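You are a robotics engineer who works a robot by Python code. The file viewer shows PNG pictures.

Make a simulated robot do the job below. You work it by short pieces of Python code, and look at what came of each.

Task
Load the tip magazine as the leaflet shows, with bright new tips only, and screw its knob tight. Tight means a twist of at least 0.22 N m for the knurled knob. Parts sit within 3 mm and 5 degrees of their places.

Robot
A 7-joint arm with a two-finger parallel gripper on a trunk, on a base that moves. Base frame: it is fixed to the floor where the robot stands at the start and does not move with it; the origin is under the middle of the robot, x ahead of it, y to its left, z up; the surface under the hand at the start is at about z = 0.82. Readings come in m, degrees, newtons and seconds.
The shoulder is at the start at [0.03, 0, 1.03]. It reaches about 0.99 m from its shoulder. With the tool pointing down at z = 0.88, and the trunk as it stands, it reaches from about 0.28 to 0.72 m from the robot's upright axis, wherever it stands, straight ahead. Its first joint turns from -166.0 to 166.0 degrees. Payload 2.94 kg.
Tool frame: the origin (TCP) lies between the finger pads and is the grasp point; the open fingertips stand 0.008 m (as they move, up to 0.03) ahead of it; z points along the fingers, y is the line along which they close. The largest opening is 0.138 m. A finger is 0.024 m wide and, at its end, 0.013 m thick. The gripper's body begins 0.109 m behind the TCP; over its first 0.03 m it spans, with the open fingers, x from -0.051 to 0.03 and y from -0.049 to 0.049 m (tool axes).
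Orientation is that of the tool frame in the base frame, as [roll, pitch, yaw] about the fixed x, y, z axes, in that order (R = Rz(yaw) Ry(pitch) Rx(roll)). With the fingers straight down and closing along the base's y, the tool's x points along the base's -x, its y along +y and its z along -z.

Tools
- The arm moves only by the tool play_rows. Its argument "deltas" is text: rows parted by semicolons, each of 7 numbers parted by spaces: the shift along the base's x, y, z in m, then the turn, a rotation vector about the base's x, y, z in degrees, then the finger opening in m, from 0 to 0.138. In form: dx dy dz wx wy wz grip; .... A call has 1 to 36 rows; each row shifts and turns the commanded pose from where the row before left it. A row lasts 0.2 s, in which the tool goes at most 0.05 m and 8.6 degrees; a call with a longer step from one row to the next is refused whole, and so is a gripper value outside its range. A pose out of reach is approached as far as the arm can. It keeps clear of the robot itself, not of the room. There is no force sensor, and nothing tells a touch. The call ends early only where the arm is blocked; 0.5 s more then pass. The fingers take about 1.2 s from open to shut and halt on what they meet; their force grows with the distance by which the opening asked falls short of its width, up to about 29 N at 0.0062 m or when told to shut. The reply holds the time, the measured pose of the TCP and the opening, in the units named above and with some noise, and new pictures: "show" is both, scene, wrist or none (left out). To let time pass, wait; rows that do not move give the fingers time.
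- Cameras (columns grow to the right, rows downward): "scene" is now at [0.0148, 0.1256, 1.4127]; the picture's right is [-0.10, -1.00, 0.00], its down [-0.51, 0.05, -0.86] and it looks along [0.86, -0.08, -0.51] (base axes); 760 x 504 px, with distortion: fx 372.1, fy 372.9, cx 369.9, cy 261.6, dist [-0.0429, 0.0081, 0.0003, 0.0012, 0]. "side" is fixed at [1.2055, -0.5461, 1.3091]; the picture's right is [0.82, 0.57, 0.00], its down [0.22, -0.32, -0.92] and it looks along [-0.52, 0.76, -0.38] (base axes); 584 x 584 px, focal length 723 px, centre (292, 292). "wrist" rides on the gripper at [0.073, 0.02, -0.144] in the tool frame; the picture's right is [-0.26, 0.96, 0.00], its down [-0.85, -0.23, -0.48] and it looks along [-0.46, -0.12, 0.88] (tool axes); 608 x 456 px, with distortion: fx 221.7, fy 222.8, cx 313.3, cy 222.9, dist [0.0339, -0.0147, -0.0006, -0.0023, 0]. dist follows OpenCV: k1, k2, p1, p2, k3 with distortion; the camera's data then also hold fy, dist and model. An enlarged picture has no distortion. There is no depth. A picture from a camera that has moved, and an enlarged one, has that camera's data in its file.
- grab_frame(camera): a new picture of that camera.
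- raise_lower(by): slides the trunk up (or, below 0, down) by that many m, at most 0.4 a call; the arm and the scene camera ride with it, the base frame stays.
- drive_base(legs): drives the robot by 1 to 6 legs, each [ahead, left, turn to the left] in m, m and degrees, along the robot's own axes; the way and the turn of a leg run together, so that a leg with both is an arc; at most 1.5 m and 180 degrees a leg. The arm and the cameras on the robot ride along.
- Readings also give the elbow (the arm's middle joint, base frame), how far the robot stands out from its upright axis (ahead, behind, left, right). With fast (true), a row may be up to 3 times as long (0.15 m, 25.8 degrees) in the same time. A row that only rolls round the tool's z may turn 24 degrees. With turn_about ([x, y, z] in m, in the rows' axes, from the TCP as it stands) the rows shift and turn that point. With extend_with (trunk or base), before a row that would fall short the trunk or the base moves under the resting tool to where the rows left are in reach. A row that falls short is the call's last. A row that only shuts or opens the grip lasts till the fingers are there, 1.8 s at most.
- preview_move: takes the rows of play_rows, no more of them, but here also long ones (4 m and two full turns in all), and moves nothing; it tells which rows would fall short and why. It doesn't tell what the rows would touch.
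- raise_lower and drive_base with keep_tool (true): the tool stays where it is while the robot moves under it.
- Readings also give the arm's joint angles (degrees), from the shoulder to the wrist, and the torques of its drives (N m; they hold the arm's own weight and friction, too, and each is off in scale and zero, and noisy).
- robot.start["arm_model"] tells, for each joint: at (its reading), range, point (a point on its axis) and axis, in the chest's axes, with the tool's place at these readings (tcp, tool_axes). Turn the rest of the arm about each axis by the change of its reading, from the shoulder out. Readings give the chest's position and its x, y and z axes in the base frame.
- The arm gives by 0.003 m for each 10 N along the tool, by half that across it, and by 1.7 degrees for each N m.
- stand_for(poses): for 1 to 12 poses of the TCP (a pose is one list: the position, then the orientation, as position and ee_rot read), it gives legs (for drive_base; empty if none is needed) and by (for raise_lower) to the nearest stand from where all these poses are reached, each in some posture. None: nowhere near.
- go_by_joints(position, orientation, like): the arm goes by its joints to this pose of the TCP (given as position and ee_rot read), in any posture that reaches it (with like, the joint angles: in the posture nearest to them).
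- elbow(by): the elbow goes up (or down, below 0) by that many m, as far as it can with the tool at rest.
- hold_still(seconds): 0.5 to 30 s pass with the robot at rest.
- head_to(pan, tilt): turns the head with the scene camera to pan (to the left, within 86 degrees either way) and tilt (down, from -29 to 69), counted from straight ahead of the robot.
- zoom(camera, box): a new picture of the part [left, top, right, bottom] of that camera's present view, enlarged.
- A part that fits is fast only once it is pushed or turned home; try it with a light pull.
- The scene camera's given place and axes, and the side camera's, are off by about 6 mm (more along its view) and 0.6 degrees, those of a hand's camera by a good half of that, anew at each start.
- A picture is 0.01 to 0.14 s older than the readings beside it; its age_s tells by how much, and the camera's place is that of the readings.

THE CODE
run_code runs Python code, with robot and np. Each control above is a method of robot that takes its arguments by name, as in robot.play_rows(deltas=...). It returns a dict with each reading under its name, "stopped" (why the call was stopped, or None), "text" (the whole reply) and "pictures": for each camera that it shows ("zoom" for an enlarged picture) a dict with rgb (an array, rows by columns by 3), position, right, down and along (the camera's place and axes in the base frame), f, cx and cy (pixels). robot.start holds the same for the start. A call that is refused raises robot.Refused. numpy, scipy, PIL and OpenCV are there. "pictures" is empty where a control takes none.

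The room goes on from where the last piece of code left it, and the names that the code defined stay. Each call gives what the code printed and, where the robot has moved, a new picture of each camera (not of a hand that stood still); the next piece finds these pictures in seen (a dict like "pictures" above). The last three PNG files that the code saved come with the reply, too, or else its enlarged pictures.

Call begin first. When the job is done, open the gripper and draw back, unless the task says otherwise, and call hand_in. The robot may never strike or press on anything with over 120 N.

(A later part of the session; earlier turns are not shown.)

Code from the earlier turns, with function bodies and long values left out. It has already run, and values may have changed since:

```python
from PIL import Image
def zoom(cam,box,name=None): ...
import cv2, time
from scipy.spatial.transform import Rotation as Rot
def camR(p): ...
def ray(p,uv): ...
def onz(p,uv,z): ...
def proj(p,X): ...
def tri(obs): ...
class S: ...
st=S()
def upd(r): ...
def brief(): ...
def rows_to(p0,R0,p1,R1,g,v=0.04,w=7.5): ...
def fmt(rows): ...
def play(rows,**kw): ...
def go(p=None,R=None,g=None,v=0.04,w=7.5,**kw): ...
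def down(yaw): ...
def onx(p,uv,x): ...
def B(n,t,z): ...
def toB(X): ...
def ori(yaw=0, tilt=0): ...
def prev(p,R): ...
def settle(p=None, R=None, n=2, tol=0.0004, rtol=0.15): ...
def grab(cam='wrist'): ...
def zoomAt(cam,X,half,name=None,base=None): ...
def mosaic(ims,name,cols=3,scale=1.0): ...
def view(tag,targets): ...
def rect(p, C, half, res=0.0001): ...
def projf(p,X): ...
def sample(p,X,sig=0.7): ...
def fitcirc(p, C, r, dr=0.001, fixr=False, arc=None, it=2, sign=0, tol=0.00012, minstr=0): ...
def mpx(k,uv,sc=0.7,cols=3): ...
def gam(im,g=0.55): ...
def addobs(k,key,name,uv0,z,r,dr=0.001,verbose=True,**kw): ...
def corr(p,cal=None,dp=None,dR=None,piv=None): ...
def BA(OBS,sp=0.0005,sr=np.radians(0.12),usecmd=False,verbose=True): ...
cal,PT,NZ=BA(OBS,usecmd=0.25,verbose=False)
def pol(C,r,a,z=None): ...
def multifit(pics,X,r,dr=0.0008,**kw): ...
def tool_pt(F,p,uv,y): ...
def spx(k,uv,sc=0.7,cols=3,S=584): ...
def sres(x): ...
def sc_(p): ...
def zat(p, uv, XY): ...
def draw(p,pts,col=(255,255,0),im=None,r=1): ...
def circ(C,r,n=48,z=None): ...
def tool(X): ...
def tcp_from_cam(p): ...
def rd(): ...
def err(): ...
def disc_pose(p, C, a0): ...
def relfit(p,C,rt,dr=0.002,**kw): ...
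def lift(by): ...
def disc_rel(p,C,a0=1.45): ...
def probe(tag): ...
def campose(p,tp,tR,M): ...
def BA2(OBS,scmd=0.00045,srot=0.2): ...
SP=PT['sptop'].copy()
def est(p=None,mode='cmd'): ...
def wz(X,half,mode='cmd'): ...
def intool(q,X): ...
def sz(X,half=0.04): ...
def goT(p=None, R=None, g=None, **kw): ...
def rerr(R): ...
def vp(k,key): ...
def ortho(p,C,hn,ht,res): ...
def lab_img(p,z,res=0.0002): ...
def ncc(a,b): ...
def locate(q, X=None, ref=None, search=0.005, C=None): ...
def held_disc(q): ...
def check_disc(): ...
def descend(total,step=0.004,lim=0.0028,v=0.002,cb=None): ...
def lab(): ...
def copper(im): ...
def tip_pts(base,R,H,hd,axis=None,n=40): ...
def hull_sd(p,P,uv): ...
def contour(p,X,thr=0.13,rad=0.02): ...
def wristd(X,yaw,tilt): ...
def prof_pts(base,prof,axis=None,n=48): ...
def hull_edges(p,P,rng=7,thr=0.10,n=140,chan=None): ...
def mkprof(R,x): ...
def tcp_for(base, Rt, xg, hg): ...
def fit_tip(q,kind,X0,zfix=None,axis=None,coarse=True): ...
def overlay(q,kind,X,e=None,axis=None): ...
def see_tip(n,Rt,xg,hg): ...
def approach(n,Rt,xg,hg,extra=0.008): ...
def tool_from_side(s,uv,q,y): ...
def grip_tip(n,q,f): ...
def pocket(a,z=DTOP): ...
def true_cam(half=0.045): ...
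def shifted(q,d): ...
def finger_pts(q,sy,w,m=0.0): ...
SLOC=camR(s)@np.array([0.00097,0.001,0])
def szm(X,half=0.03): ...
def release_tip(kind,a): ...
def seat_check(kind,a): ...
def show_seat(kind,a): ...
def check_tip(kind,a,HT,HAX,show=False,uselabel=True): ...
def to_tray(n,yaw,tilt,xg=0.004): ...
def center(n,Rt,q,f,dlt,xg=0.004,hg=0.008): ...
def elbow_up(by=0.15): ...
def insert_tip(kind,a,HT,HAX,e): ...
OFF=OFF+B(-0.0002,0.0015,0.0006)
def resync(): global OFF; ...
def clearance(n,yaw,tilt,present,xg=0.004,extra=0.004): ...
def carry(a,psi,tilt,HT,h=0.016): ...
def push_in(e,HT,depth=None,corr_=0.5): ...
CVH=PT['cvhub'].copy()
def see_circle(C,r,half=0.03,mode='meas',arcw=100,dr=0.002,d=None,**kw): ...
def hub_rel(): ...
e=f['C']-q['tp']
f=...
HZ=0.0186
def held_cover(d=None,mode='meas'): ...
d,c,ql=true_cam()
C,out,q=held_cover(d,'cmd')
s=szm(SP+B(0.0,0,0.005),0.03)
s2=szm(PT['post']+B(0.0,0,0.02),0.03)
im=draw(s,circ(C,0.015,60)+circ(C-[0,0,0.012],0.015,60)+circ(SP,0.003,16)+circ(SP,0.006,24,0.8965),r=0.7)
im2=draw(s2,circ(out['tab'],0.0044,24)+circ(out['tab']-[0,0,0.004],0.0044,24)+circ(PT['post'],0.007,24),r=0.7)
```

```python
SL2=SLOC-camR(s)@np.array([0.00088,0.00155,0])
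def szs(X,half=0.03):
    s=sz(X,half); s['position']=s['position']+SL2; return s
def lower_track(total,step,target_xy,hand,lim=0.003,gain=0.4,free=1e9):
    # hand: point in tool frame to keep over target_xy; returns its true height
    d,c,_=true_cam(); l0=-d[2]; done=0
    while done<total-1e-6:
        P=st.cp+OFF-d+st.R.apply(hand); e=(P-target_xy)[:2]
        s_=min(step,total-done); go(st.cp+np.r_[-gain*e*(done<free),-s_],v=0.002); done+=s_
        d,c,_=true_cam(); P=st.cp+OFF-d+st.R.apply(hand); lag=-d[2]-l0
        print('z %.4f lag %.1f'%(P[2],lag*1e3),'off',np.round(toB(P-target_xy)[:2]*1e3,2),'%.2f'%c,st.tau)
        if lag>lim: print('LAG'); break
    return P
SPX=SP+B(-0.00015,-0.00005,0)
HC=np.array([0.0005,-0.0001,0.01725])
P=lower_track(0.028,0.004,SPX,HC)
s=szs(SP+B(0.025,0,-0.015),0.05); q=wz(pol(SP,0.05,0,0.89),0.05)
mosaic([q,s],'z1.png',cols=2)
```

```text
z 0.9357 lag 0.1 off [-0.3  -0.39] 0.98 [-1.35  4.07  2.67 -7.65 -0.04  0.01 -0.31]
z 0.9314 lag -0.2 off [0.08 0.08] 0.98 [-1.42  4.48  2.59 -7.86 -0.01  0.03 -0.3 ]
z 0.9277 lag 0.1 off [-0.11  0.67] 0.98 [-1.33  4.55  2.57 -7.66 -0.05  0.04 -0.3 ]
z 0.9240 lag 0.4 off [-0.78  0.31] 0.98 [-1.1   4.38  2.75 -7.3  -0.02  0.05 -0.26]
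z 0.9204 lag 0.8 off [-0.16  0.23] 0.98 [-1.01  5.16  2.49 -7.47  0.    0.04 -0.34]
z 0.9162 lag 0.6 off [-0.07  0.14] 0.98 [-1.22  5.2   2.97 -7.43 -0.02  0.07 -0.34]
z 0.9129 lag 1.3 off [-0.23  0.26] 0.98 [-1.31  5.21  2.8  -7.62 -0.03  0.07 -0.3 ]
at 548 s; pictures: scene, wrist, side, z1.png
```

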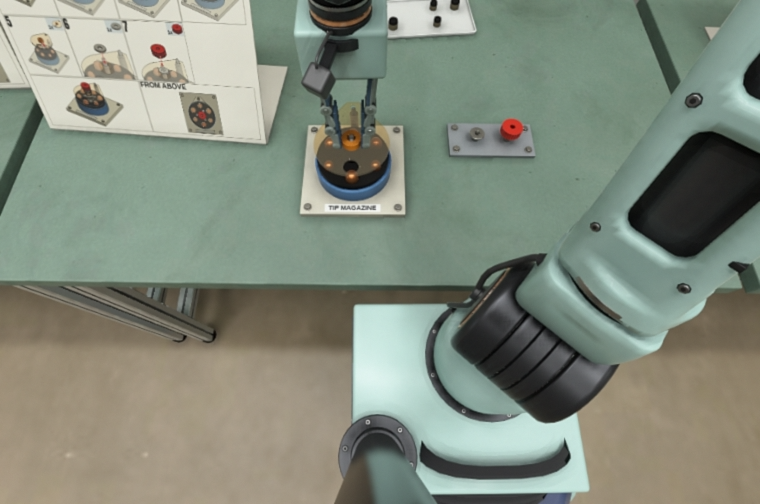

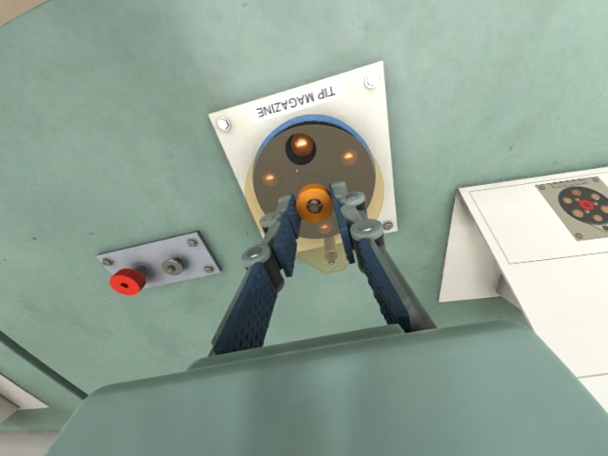

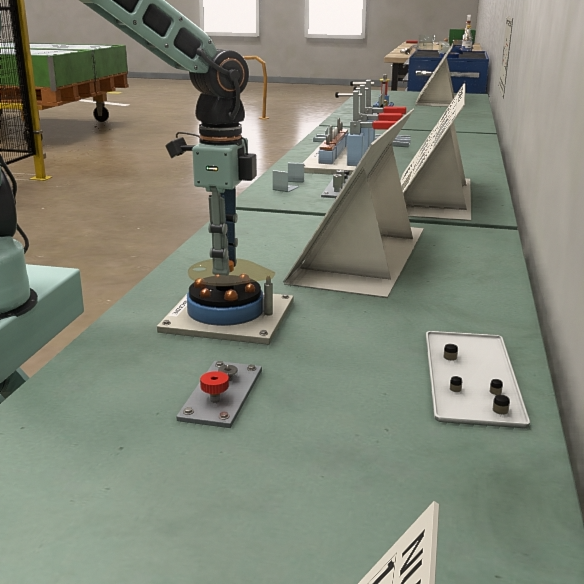

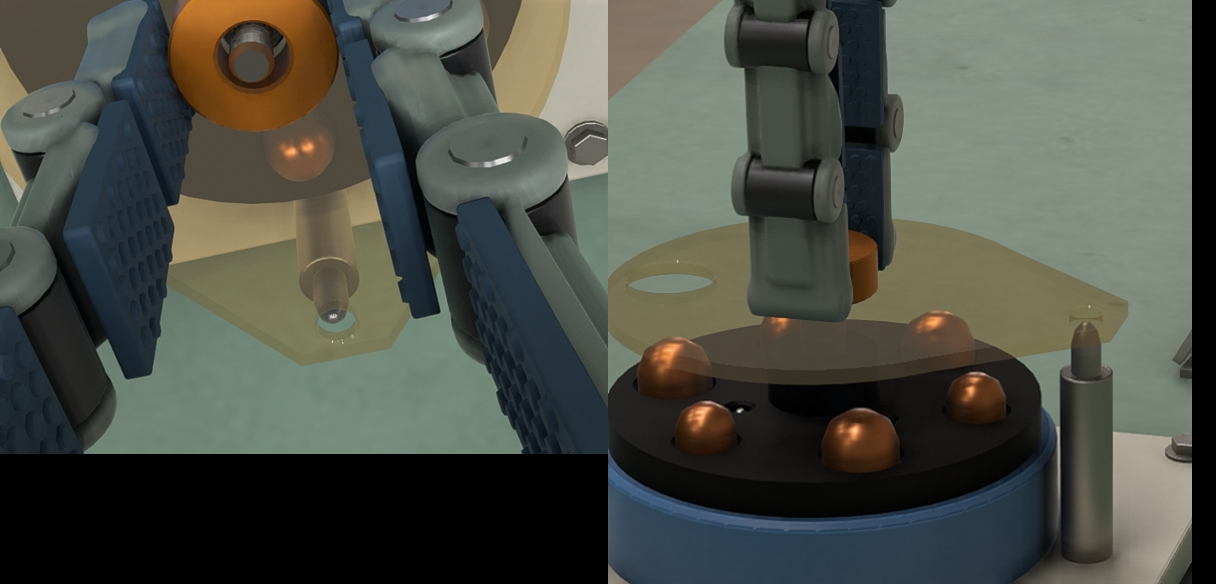

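```python
P=lower_track(0.018,0.002,SPX,HC,lim=0.0032,gain=0.25,free=0.006)
s=szs(SP+B(0.025,0,-0.025),0.05); q=wz(pol(SP,0.05,0,0.885),0.05)
mosaic([q,s],'z1.png',cols=2)
```

```text
z 0.9104 lag -0.5 off [-0.11 -0.54] 0.98 [-1.27  5.45  2.84 -7.28 -0.07  0.11 -0.29]
z 0.9084 lag -0.5 off [-0.03  0.25] 0.98 [-1.34  5.59  3.24 -7.74  0.   -0.06 -0.3 ]
z 0.9066 lag -0.3 off [-0.14  0.22] 0.98 [-1.54  5.3   2.86 -7.44  0.05 -0.07 -0.32]
z 0.9046 lag -0.3 off [ 0.47 -0.04] 0.98 [-1.19  5.48  3.14 -7.24 -0.09 -0.14 -0.29]
z 0.9023 lag -0.6 off [ 0.24 -0.56] 0.98 [-1.08  5.96  2.84 -7.42 -0.11  0.04 -0.26]
z 0.9004 lag -0.5 off [ 0.43 -0.33] 0.98 [-1.33  6.36  2.98 -7.25 -0.14  0.03 -0.3 ]
z 0.9002 lag 1.3 off [ 0.43 -0.33] 0.98 [-1.01  5.33  2.27 -5.84 -0.13 -0.18 -0.32]
z 0.9002 lag 3.3 off [ 0.45 -0.33] 0.98 [-1.28  5.13  2.28 -5.09 -0.18 -0.44 -0.32]
LAG
at 558 s; pictures: scene, wrist, side, z1.png
```

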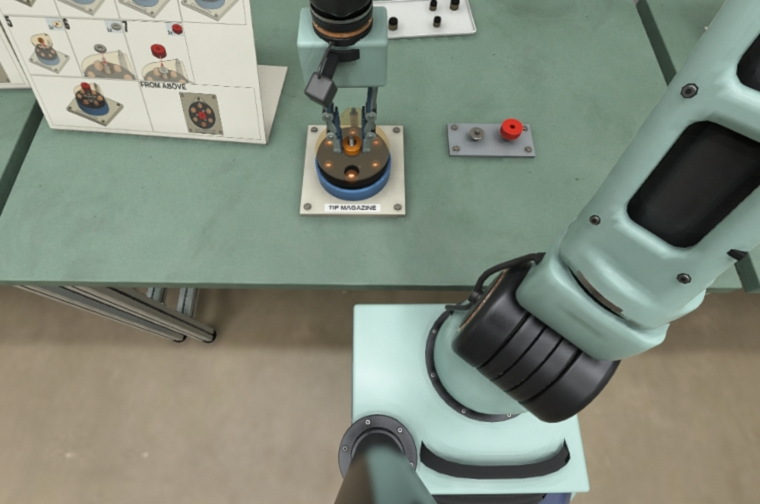

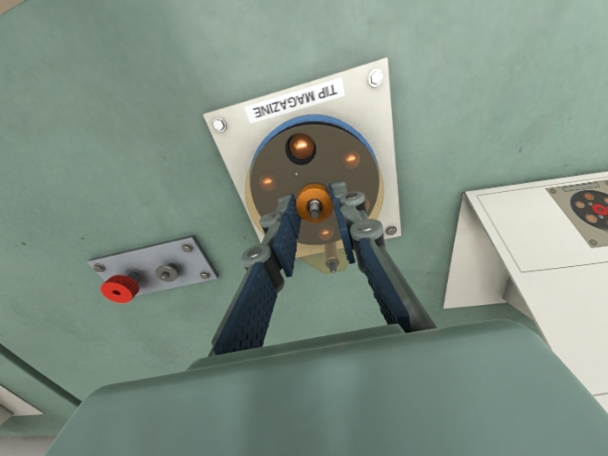

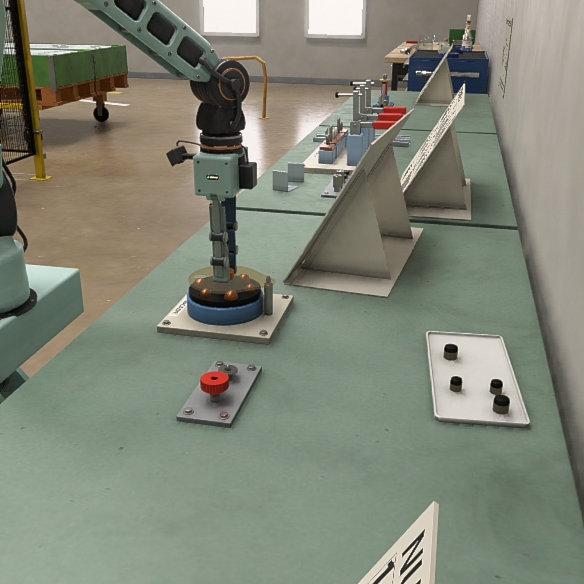

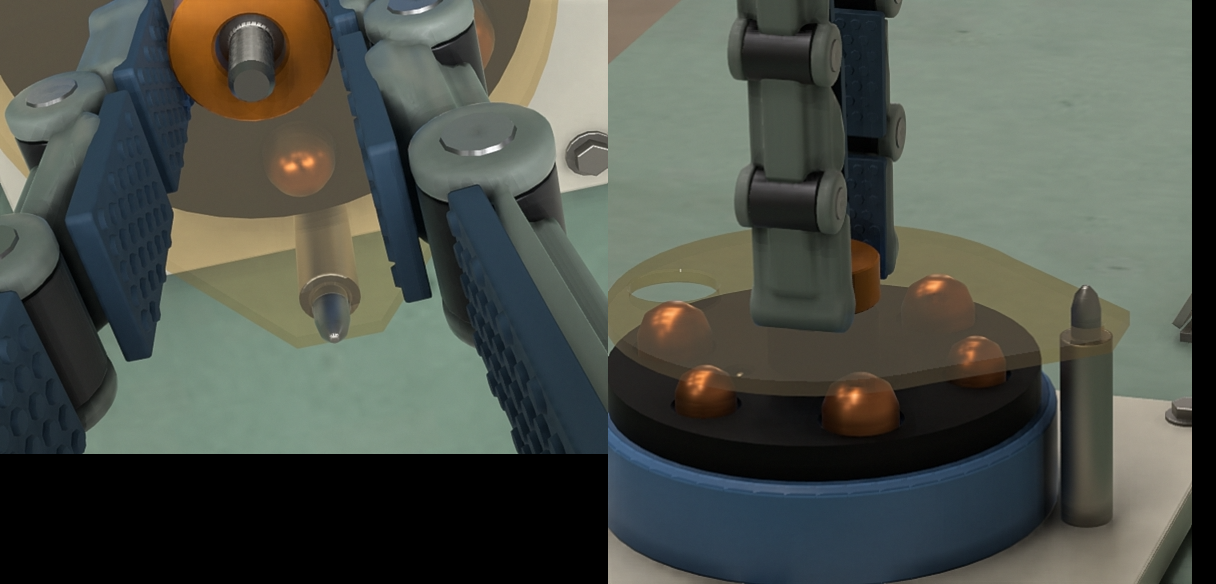

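```python
go(st.cp+[0,0,0.003],v=0.002); go(g=0.042); go(st.cp+[0,0,0.045],v=0.012); go(g=0.05)
s=szs(SP+B(0.012,0,-0.025),0.065); Image.fromarray(s['rgb']).save('z1.png')
WS=PT['washrim'].copy(); KN=PT['knobrim'].copy()
go(np.r_[st.cp[:2],0.97],v=0.02)
goT(np.r_[WS[:2],0.96],ori(-45,0),v=0.03); goT(np.r_[WS[:2],0.91],g=0.036,v=0.015); goT(np.r_[WS[:2],0.90],v=0.003); resync(); brief(); print(rerr(ori(-45,0)))
def wash_rel():
    rd(); q,f=see_circle(WS,0.0124,arcw=None,dr=0.0015); 
    Xs=q['position']+(f['C']-q['position'])*0.01239/f['r']
    print('washer',toB(f['C']),'r %.2f %.2f'%(f['r']*1e3,f['frac']),'in tool',intool(q,f['C'])*1e3,'by size',intool(q,Xs)*1e3); return q,f,Xs
q,f,Xs=wash_rel()
s=sz(WS,0.03); mosaic([q,s],'z2.png',cols=2)
```

```text
OFF [1.4 2.3 2.1]
t 566.9 pos [0.6503, 0.1081, 0.9005] rot [179.8, -0.2, 157.5] w 0.036 q [-116.9, -22.2, -113.8, 120.6, -25.4, 52.9, 62.8] stopped None
[ 0.26  0.11 -0.  ]
washer [ 0.6425 -0.1496  0.8439] r 12.98 0.84 in tool [ 0.1185 -0.656  56.5574] by size [ 3.3677  0.2336 47.502 ]
at 567 s; pictures: scene, wrist, side, z1.png, z2.png
```

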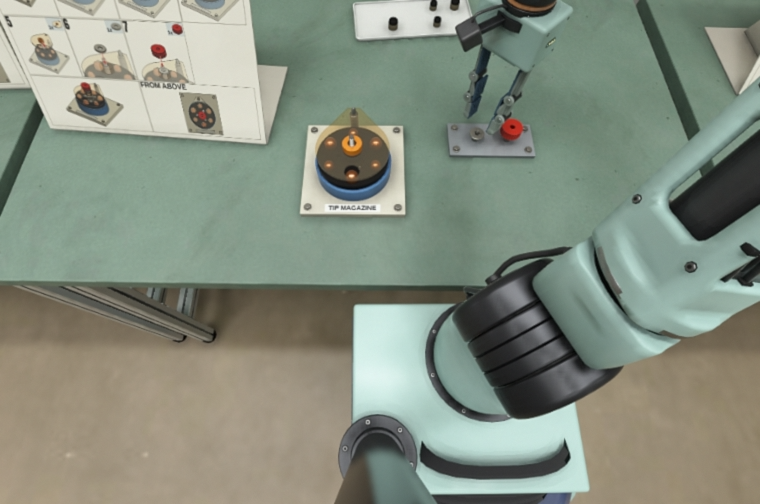

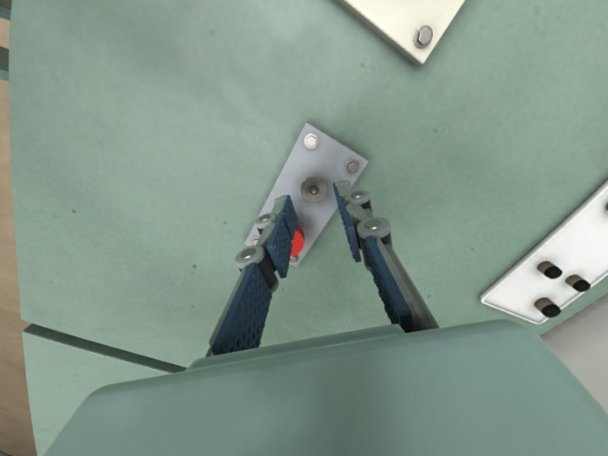

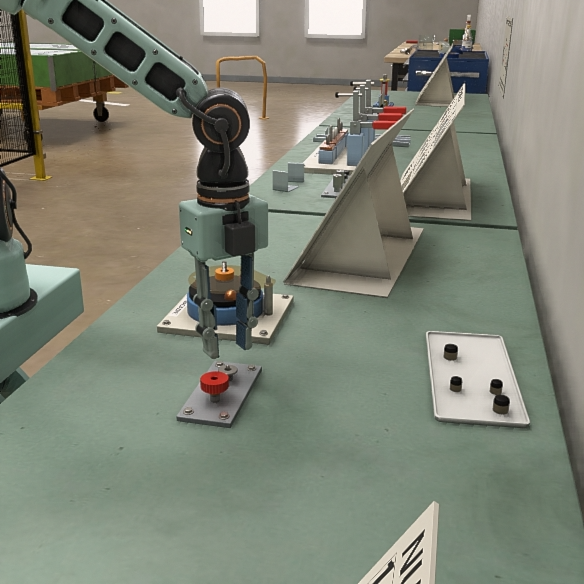

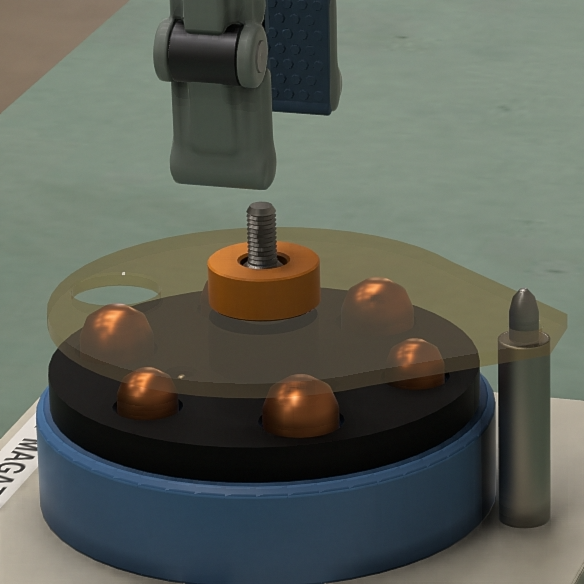

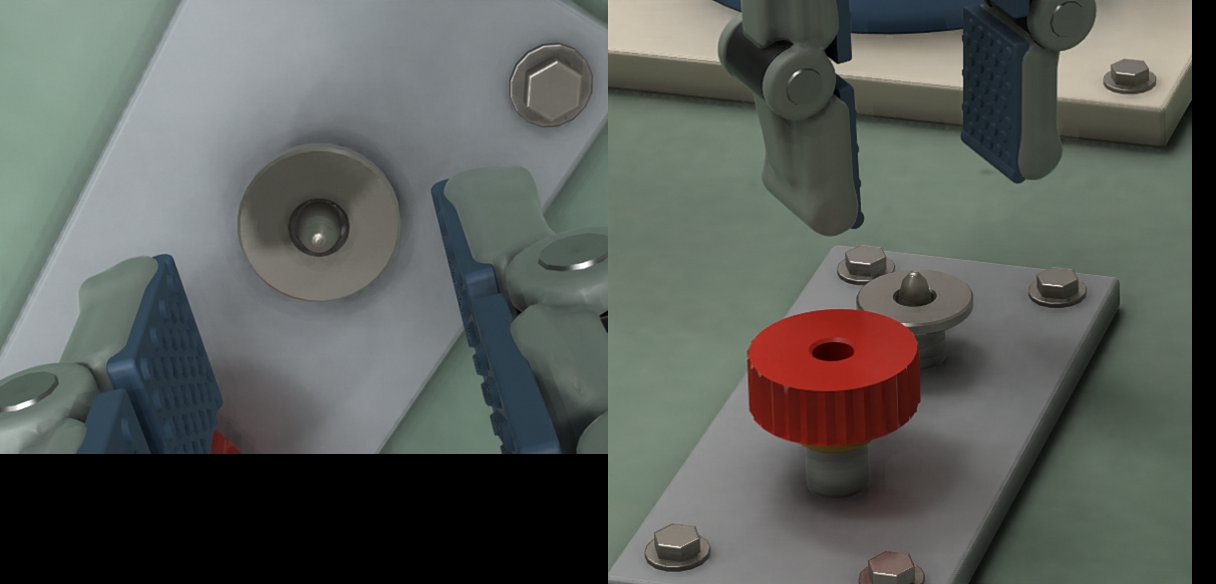

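```python
def wash_rel(C=None):
    rd(); C=WS if C is None else C
    q,f=see_circle(C,0.0047,arcw=None,dr=0.0015,sign=1,half=0.02); f=fitcirc(q,f['C'],0.0047,0.0006,sign=1,tol=0.00012)
    az=np.degrees(np.arctan2(*(f['C']-q['position'])[[1,0]])); g=fitcirc(q,f['C'],0.0126,0.0008,arc=(az,95),tol=0.00012)
    print('hole',toB(f['C']),'r %.2f %.2f'%(f['r']*1e3,f['frac']),'in tool',intool(q,f['C'])*1e3,'far rim',np.round(toB(g['C']-f['C'])*1e3,2),'%.2f %.2f'%(g['r']*1e3,g['frac'])); return q,f
q,f=wash_rel()
go(st.cp+np.r_[0.8*(f['C']-q['tp'])[:2],0.881-(st.cp+OFF)[2]],v=0.005); q,f=wash_rel()
go(st.cp+np.r_[0.7*(f['C']-q['tp'])[:2],0.8672-(st.cp+OFF)[2]],v=0.003); q,f=wash_rel()
e=f['C']-q['tp']
if np.linalg.norm(e[:2])>0.0008: go(st.cp+np.r_[0.7*e[:2],0]); q,f=wash_rel()
s=sz(WS,0.03); mosaic([q,cv2.resize(s['rgb'][146:438,146:438],(584,584),interpolation=cv2.INTER_CUBIC)],'z1.png',cols=2)
```

```text
hole [ 0.6428 -0.1502  0.8439] r 4.86 1.06 in tool [-0.505  -0.8143 56.5544] far rim [ 0.02 -0.01  0.  ] 12.45 1.08
hole [ 0.6414 -0.1496  0.8439] r 4.85 1.06 in tool [-0.5192  0.3776 36.4386] far rim [0. 0. 0.] 12.42 0.99
hole [ 0.6417 -0.1502  0.8439] r 4.85 1.03 in tool [ 0.2502  0.2122 21.9983] far rim [ 0.01 -0.02  0.  ] 12.42 0.88
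at 571 s; pictures: scene, wrist, side, z1.png
```

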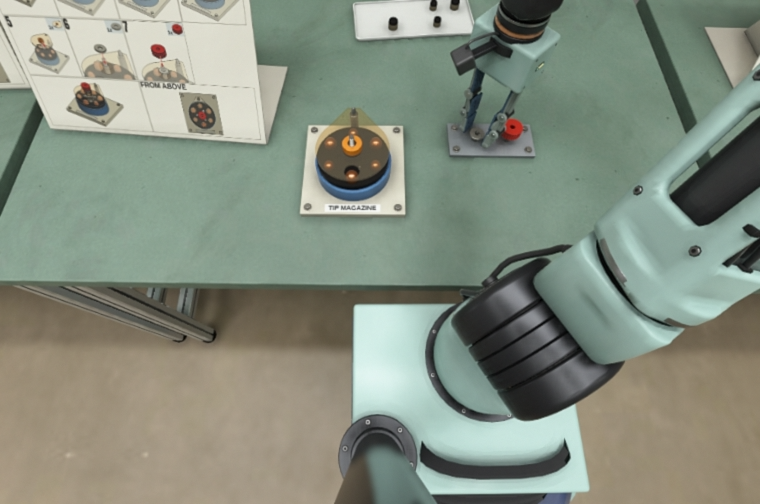

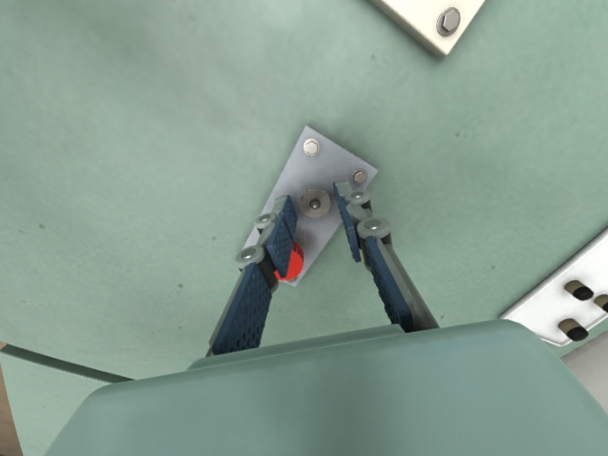

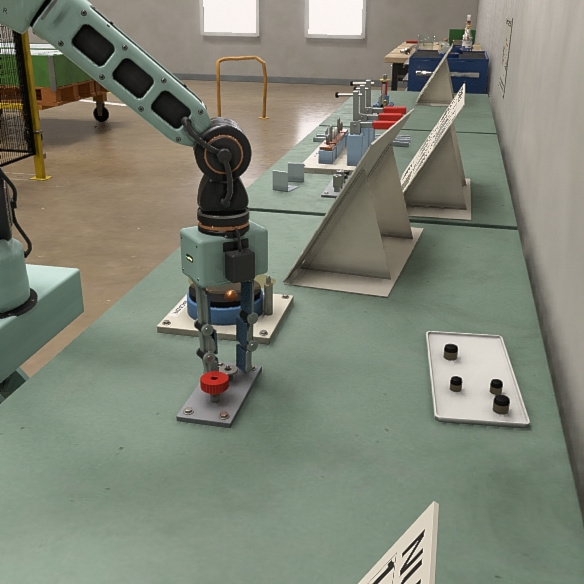

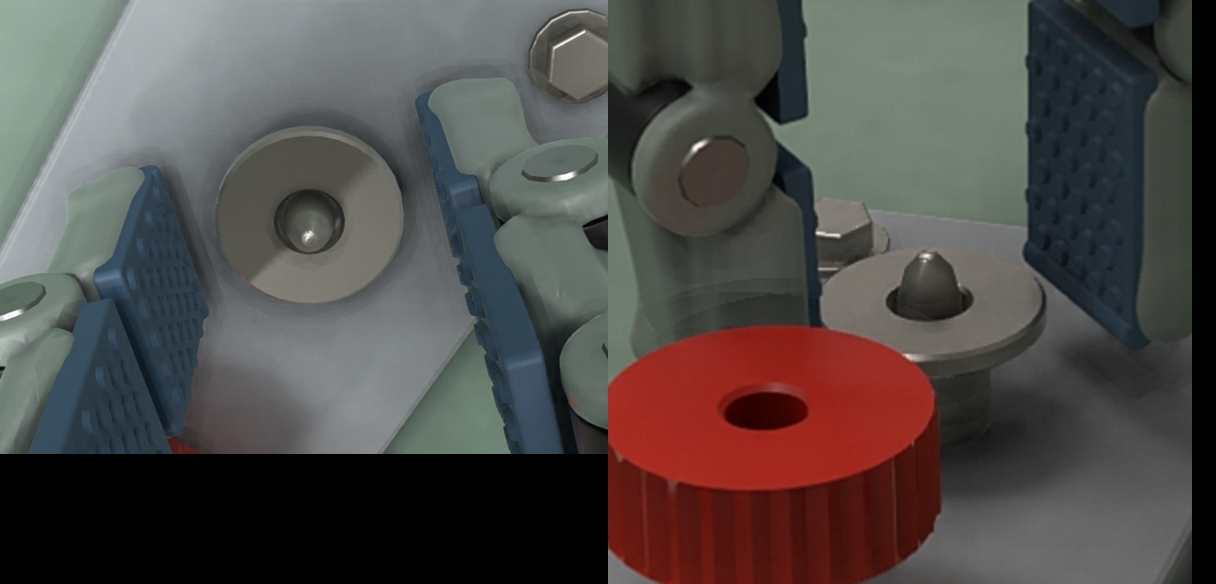

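```python
go(g=0.029); go(g=0.020); rd(); print(st.w,st.tau)
go(st.cp+[0,0,0.012],v=0.003); rd(); print(st.w,err(),st.tau); go(st.cp+[0,0,0.025],v=0.01); rd()
def held_washer(d=None,hz=0.0222):
    mode='meas' if d is None else 'cmd'
    C=(st.p if d is None else st.cp+OFF-d)+st.R.apply([0.0002,-0.0003,hz])
    q=wz(C,0.022,mode)
    if d is not None: q=shifted(q,d)
    C=q['tp']+q['tR'].apply([0.0002,-0.0003,hz])
    az=np.degrees(np.arctan2(*(C-q['position'])[[1,0]]))
    g=fitcirc(q,C,0.01242,0.0012,arc=(az,70),tol=0.00012,fixr=True); f=fitcirc(q,g['C'],0.00485,0.0006,tol=0.00012)
    print('washer far rim in tool',intool(q,g['C'])*1e3,'%.2f'%g['frac'],'hole',intool(q,f['C'])*1e3,'%.2f %.2f'%(f['r']*1e3,f['frac'])); return q,g['C']
q,C=held_washer()
go(np.r_[st.cp[:2],0.97],v=0.02)
goT(np.r_[SP[:2],0.975],ori(-60,0),v=0.03); goT(np.r_[SP[:2],0.962],v=0.004); resync(); goT(np.r_[SP[:2],0.952],v=0.003); brief(); print(rerr(ori(-60,0)))
d,c,ql=true_cam(); q,C=held_washer(d); print(c,'washer-spindle',toB(C-SPX)*1e3)
s=szs(SP+[0,0,0.005]); im=draw(s,circ(C,0.0124,48)+circ(SPX,0.003,16),r=0.7)
mosaic([draw(q,circ(C,0.0124,48)+circ(SPX,0.003,16)),cv2.resize(im[146:438,146:438],(584,584),interpolation=cv2.INTER_CUBIC)],'z1.png',cols=2)
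```

```text
0.0256 [-1.16  9.77  3.71 -6.72  0.    0.   -0.27]
0.0256 (array([-0.7,  2.3,  0. ]), array([ 0.36,  0.19, -0.18])) [-1.24  9.2   3.71 -6.38 -0.02  0.06 -0.29]
washer far rim in tool [-0.1011  0.1225 22.1998] 0.89 hole [ 0.3679 -0.0319 22.2016] 4.37 0.68
OFF [-0.8  2.6  2.4]
t 582.8 pos [0.5041, 0.2785, 0.9506] rot [-180.0, 0.1, 142.6] w 0.0256 q [-133.7, -11.0, -99.1, 121.2, -13.0, 57.7, 101.7] stopped None
[-0.06 -0.08  0.1 ]
washer far rim in tool [ 0.0658 -0.1342 22.2003] 1.04 hole [ 0.1427 -0.0875 22.2002] 4.86 0.71
0.982150107543315 washer-spindle [-0.1719  0.3918 12.7706]
at 583 s; pictures: scene, wrist, side, z1.png
```

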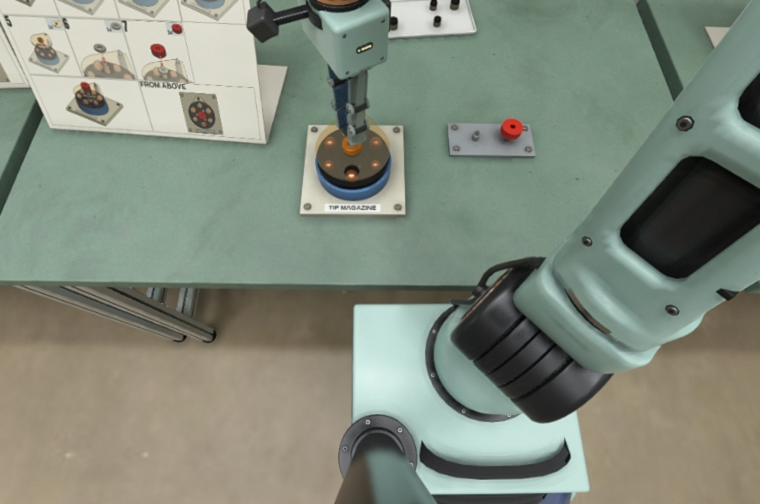

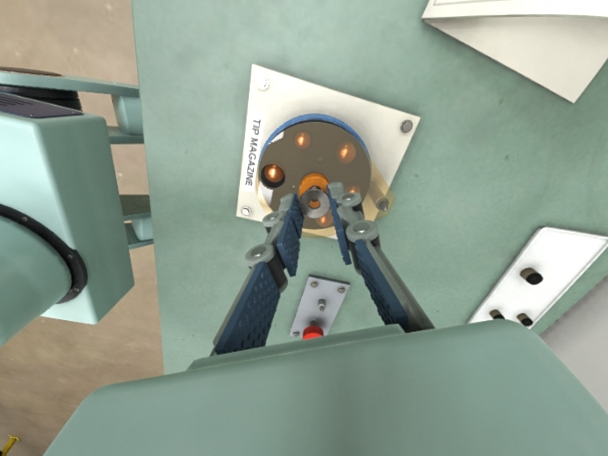

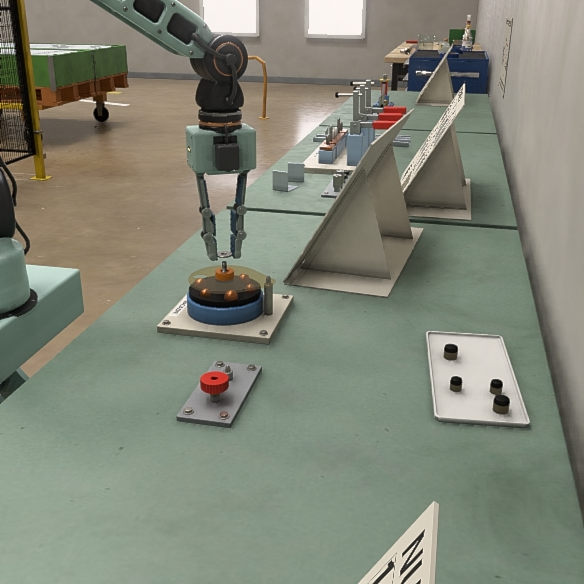

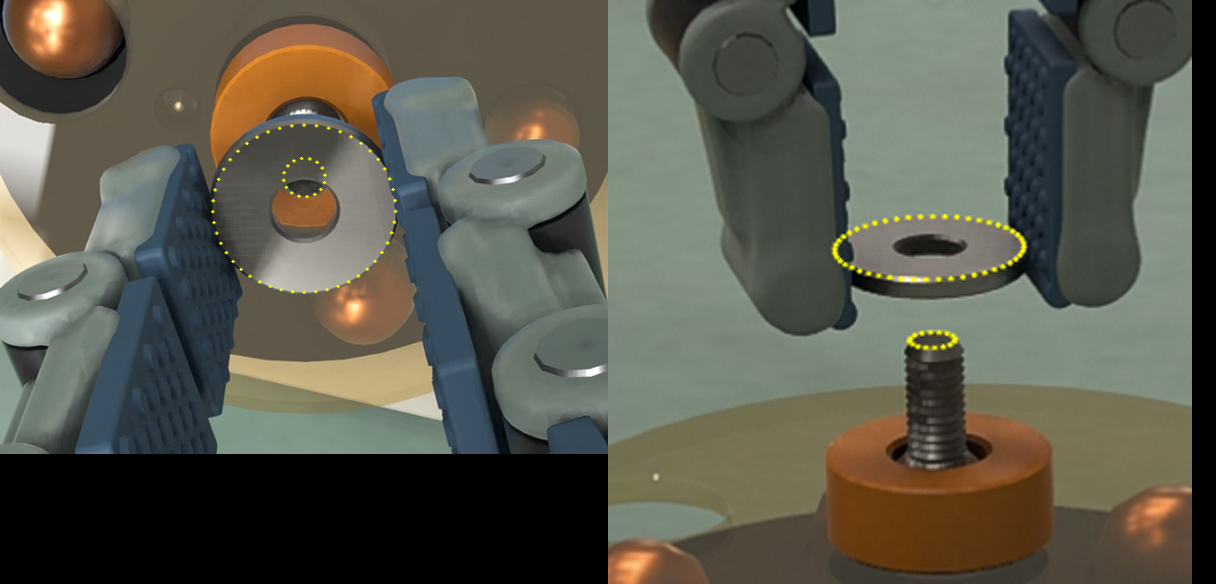

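```python
HW=np.array([0.0002,-0.0001,0.0220])
P=lower_track(0.009,0.003,SPX,HW,lim=0.002,gain=0.4)
P=lower_track(P[2]-0.9078,0.002,SPX,HW,lim=0.0018,gain=0.3,free=0.008)
d,c,ql=true_cam(); q,C=held_washer(d)
s=szs(SP-[0,0,0.005])
mosaic([q,cv2.resize(s['rgb'][146:438,146:438],(584,584),interpolation=cv2.INTER_CUBIC)],'z1.png',cols=2)
```

```text
z 0.9261 lag 0.2 off [-0.19  0.5 ] 0.98 [-1.38  4.71  2.17 -7.92 -0.05  0.05 -0.27]
z 0.9225 lag -0.4 off [0.7  0.47] 0.98 [-1.29  4.3   2.3  -7.73 -0.03  0.02 -0.29]
z 0.9193 lag -0.6 off [0.15 0.25] 0.98 [-1.42  4.62  2.32 -7.44 -0.03  0.02 -0.3 ]
z 0.9178 lag 0.4 off [ 0.07 -0.23] 0.98 [-1.13  4.74  2.35 -7.58  0.02  0.   -0.29]
z 0.9156 lag 0.3 off [ 0.27 -0.19] 0.98 [-1.18  5.11  2.33 -7.28 -0.05  0.08 -0.31]
z 0.9135 lag 0.1 off [-0.57 -0.11] 0.98 [-1.02  4.54  2.5  -7.01  0.03  0.13 -0.27]
z 0.9115 lag 0.1 off [ 0.45 -0.14] 0.98 [-1.31  5.37  2.34 -7.41  0.    0.03 -0.3 ]
z 0.9096 lag 0.2 off [ 0.53 -0.14] 0.97 [-1.27  5.24  2.5  -7.46 -0.05  0.03 -0.26]
z 0.9085 lag 0.7 off [ 0.54 -0.16] 0.97 [-1.27  5.32  2.66 -7.26 -0.01  0.02 -0.33]
washer far rim in tool [ 0.0887 -0.162  22.2002] 1.00 hole [ 0.0296  0.1415 22.2003] 4.56 0.75
at 595 s; pictures: scene, wrist, side, z1.png
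```

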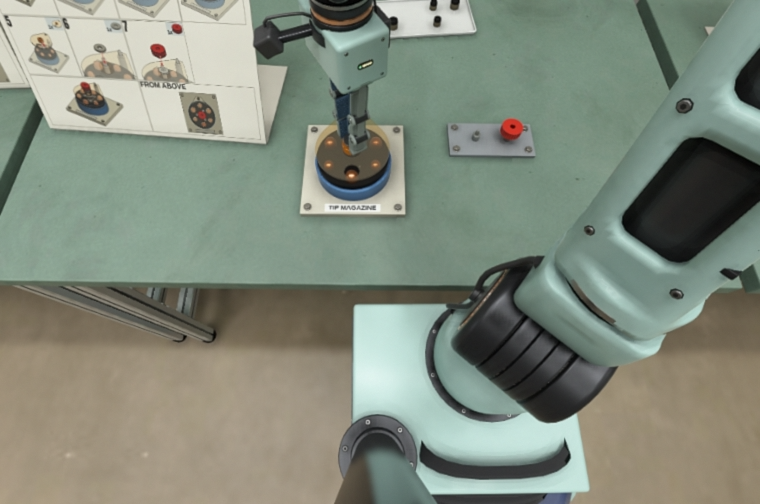

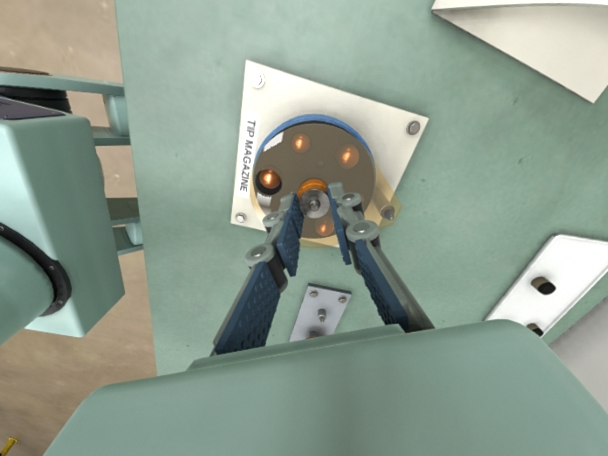

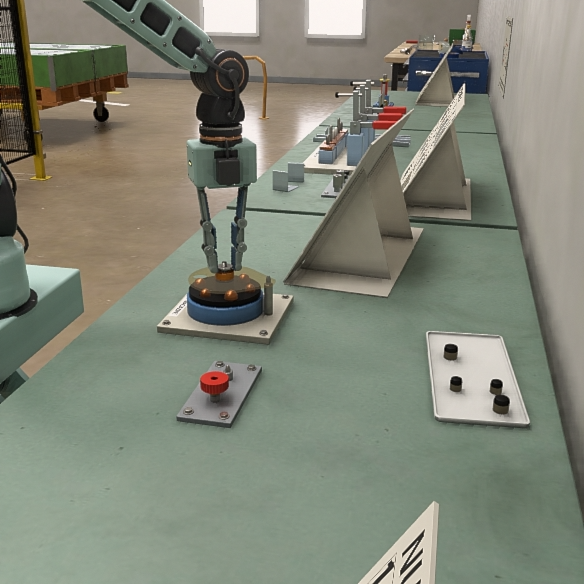

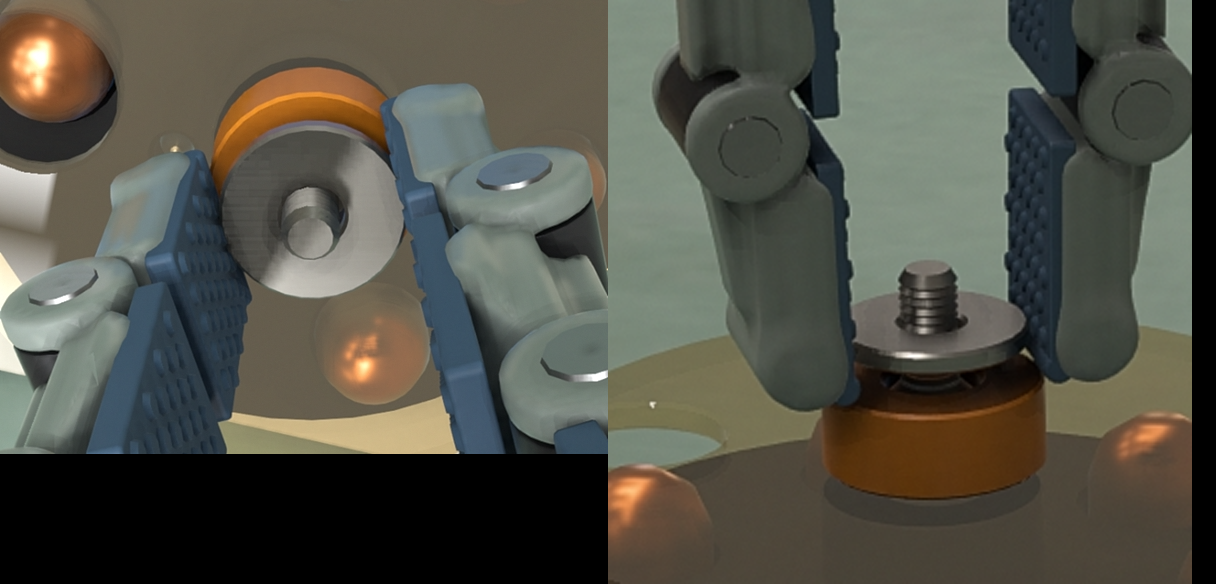

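```python
go(st.cp+[0,0,-0.001]); go(g=0.036); rd(); go(st.cp+[0,0,0.035],v=0.008); go(g=0.06); rd()
s=szs(SP-[0,0,0.01],0.02); d,c,ql=true_cam(); q=shifted(wz(SP-[0,0,0.01],0.025),d)
Cw=np.r_[SPX[:2],0.9032]
f=fitcirc(q,SPX,0.003,0.001); print('spindle',toB(f['C']-SPX)*1e3,f['r'])
az=np.degrees(np.arctan2(*(Cw-q['position'])[[1,0]])); g=fitcirc(q,Cw,0.01242,0.0012,arc=(az,95),tol=0.00012); print('washer',toB(g['C']-SPX)*1e3,g['r'],g['frac'])
k=sz(KN-[0,0,0.012],0.02)
mosaic([cv2.resize(draw(s,circ(Cw,0.0124,36),r=0.6)[195:389,195:389],(584,584),interpolation=cv2.INTER_CUBIC),cv2.resize(k['rgb'][170:414,170:414],(584,584),interpolation=cv2.INTER_CUBIC)],'z1.png',cols=2)
```

```text
spindle [0.0434 0.1097 0.    ] 0.0029660126696427528
washer [ -0.0134  -0.2234 -12.7453] 0.012472691984525977 1.0421052631578946
at 600 s; pictures: scene, wrist, side, z1.png
```

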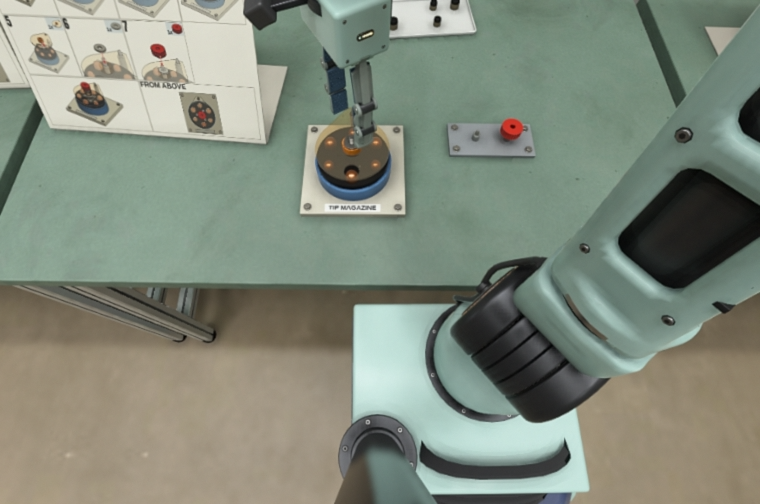

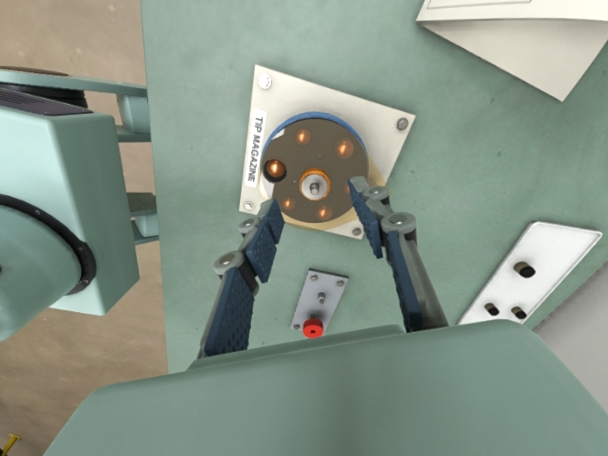

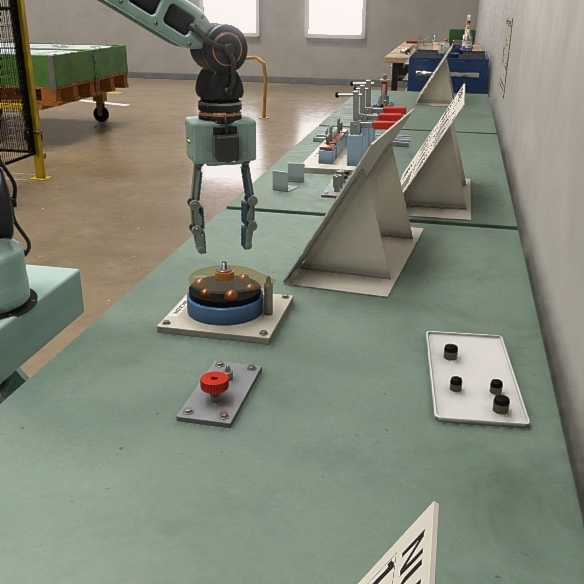

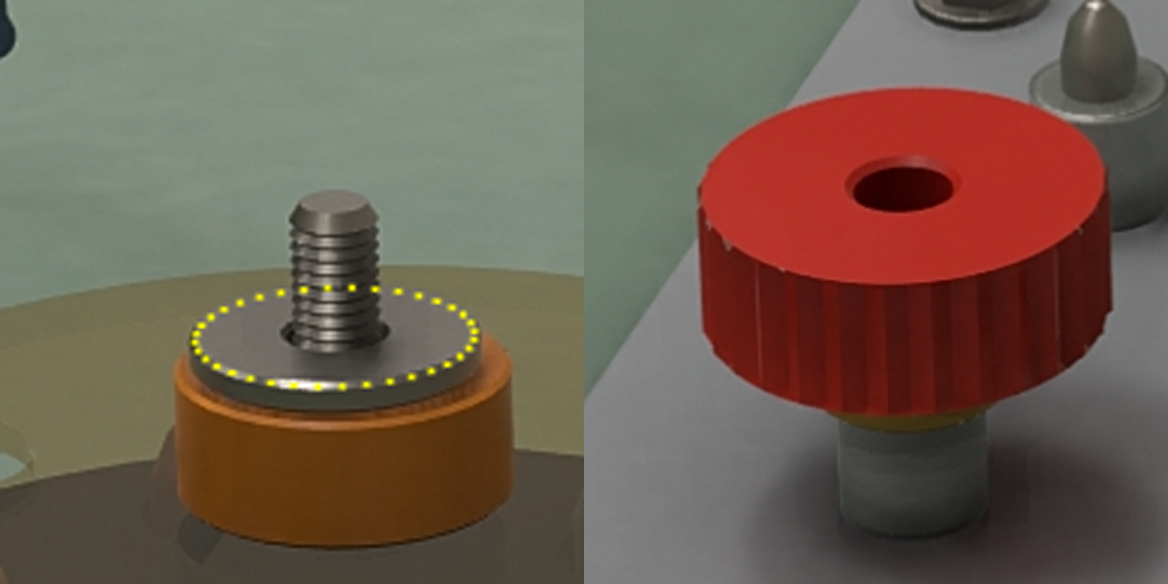

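```python
go(np.r_[st.cp[:2],0.975],v=0.02)
goT(np.r_[KN[:2],0.97],ori(-60,0),v=0.03); goT(np.r_[KN[:2],0.92],g=0.048,v=0.015); goT(np.r_[KN[:2],0.91],v=0.003); resync(); brief(); print(rerr(ori(-60,0)))
def knob_fit(q,C):
    az=np.degrees(np.arctan2(*(C-q['position'])[[1,0]]))
    g=fitcirc(q,C,0.01742,0.0018,arc=(az,100),tol=0.00025); f=fitcirc(q,g['C'],0.005,0.0006,tol=0.00012)
    return g,f
def knob_rel():
    rd(); q=wz(KN,0.025,'meas'); g,f=knob_fit(q,KN)
    print('rim',toB(g['C']),'r %.2f %.2f'%(g['r']*1e3,g['frac']),'in tool',intool(q,g['C'])*1e3,'hole',np.round(toB(f['C']-g['C'])*1e3,2),'%.2f %.2f'%(f['r']*1e3,f['frac'])); return q,g
q,f=knob_rel()
go(st.cp+np.r_[0.8*(f['C']-q['tp'])[:2],0.894-(st.cp+OFF)[2]],v=0.005); q,f=knob_rel()
go(st.cp+np.r_[0.7*(f['C']-q['tp'])[:2],0.8745-(st.cp+OFF)[2]],v=0.004); q,f=knob_rel()
e=f['C']-q['tp']
if np.linalg.norm(e[:2])>0.0007: go(st.cp+np.r_[0.7*e[:2],0]); q,f=knob_rel()
s=sz(KN,0.03); mosaic([q,s],'z1.png',cols=2)
```

```text
OFF [-1.4  4.   2.3]
t 605.7 pos [0.6689, 0.0577, 0.91] rot [180.0, -0.2, 142.6] w 0.0476 q [-103.8, -29.8, -103.9, 118.4, -34.3, 58.8, 77.7] stopped None
[0.12 0.16 0.1 ]
rim [ 0.6407 -0.2051  0.8608] r 17.47 1.19 in tool [-1.5443 -0.6432 49.1415] hole [ 0.03 -0.01  0.  ] 5.08 1.02
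rim [ 0.6413 -0.2063  0.8608] r 17.44 1.09 in tool [-0.6984  0.6748 33.9105] hole [-0.01  0.02  0.  ] 5.08 1.04
rim [ 0.6414 -0.2055  0.8608] r 17.48 1.10 in tool [-0.0377 -0.2009 13.5478] hole [0.02 0.   0.  ] 5.08 1.01
at 610 s; pictures: scene, wrist, side, z1.png
```

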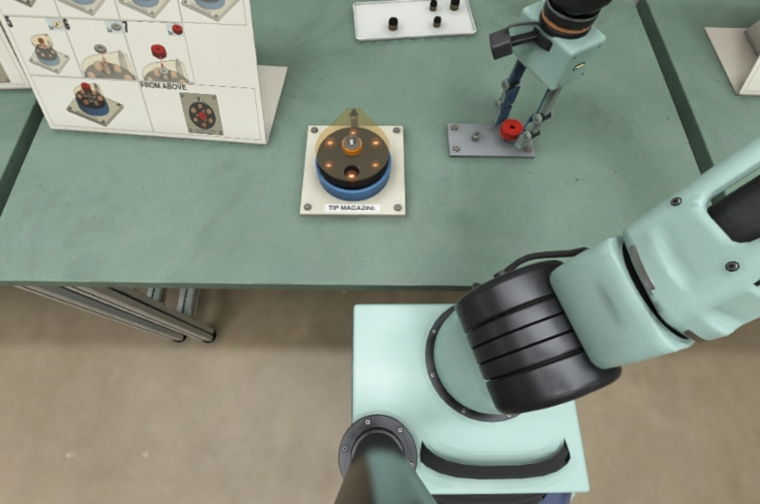

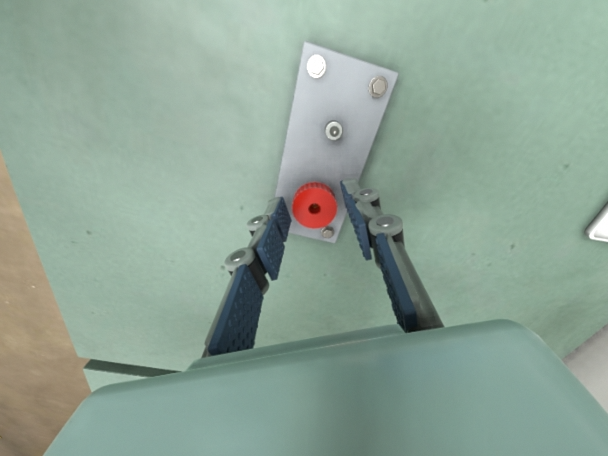

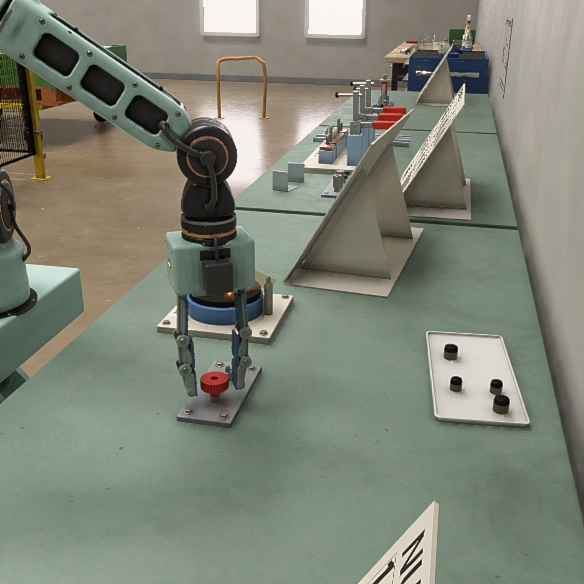

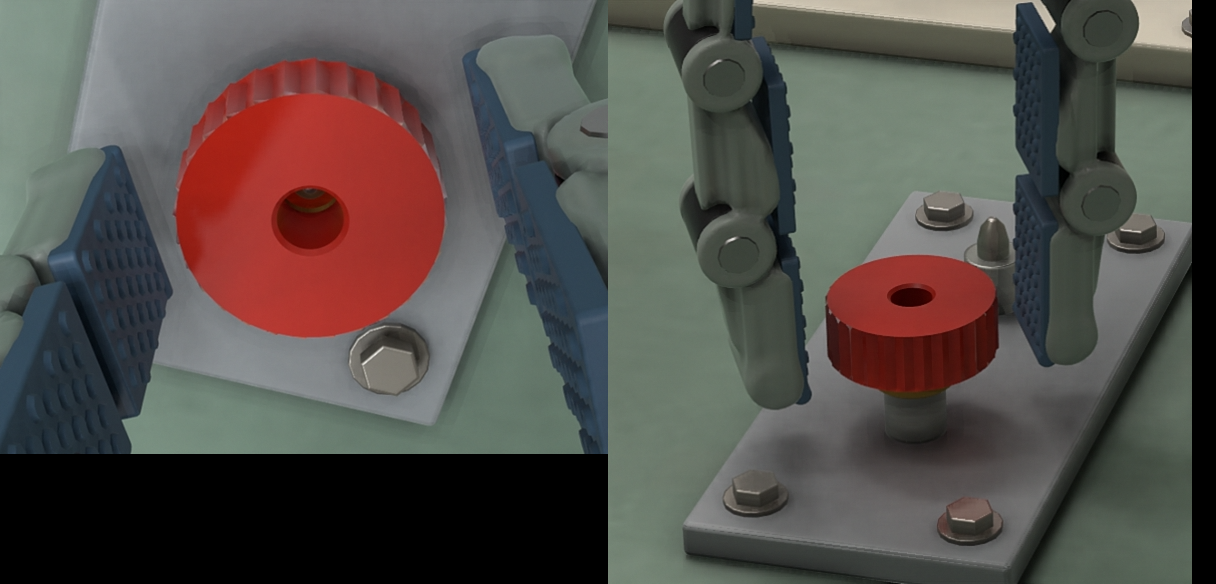

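```python
go(g=0.040); go(g=0.031); rd(); print(st.w,st.tau)
for i in range(3):
    go(st.cp+[0,0,0.003],v=0.002); e=st.p-st.cp-OFF; print(np.round(toB(e)*1e3,1),st.tau)
    assert e[2]>-0.0035
go(st.cp+[0,0,0.012],v=0.003); go(st.cp+[0,0,0.02],v=0.01); rd(); print(st.w)
KZ=0.0133
def held_knob(d=None):
    mode='meas' if d is None else 'cmd'
    C=(st.p if d is None else st.cp+OFF-d)+st.R.apply([0,-0.0002,KZ])
    q=wz(C,0.025,mode)
    if d is not None: q=shifted(q,d)
    C=q['tp']+q['tR'].apply([0,-0.0002,KZ]); g,f=knob_fit(q,C)
    Xs=q['position']+(g['C']-q['position'])*0.01744/g['r']
    print('knob in tool',intool(q,g['C'])*1e3,'r %.2f'%(g['r']*1e3),'hole',intool(q,f['C'])*1e3,'%.2f'%(f['r']*1e3),'by size',intool(q,Xs)*1e3); return q,f['C']
q,C=held_knob()
s=sz(C-[0,0,0.012],0.025); mosaic([q,cv2.resize(s['rgb'][146:438,146:438],(584,584),interpolation=cv2.INTER_CUBIC)],'z1.png',cols=2)
```

```text
0.0352 [-1.35 10.19  4.9  -5.92 -0.04  0.02 -0.26]
[-0.  -1.3  0. ] [-1.16  9.9   4.85 -6.53  0.02  0.08 -0.34]
[ 0.5 -0.7  0.1] [-1.37  9.64  5.03 -6.56  0.07  0.07 -0.35]
[-0.1 -1.3 -1. ] [-1.02  9.56  4.99 -6.56  0.05  0.1  -0.33]
0.0352
knob in tool [ 0.1202 -0.0462 13.3002] r 17.54 hole [ 0.0223 -0.1071 13.3001] 5.07 by size [ 0.5112  0.0575 12.4461]
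at 616 s; pictures: scene, wrist, side, z1.png
```

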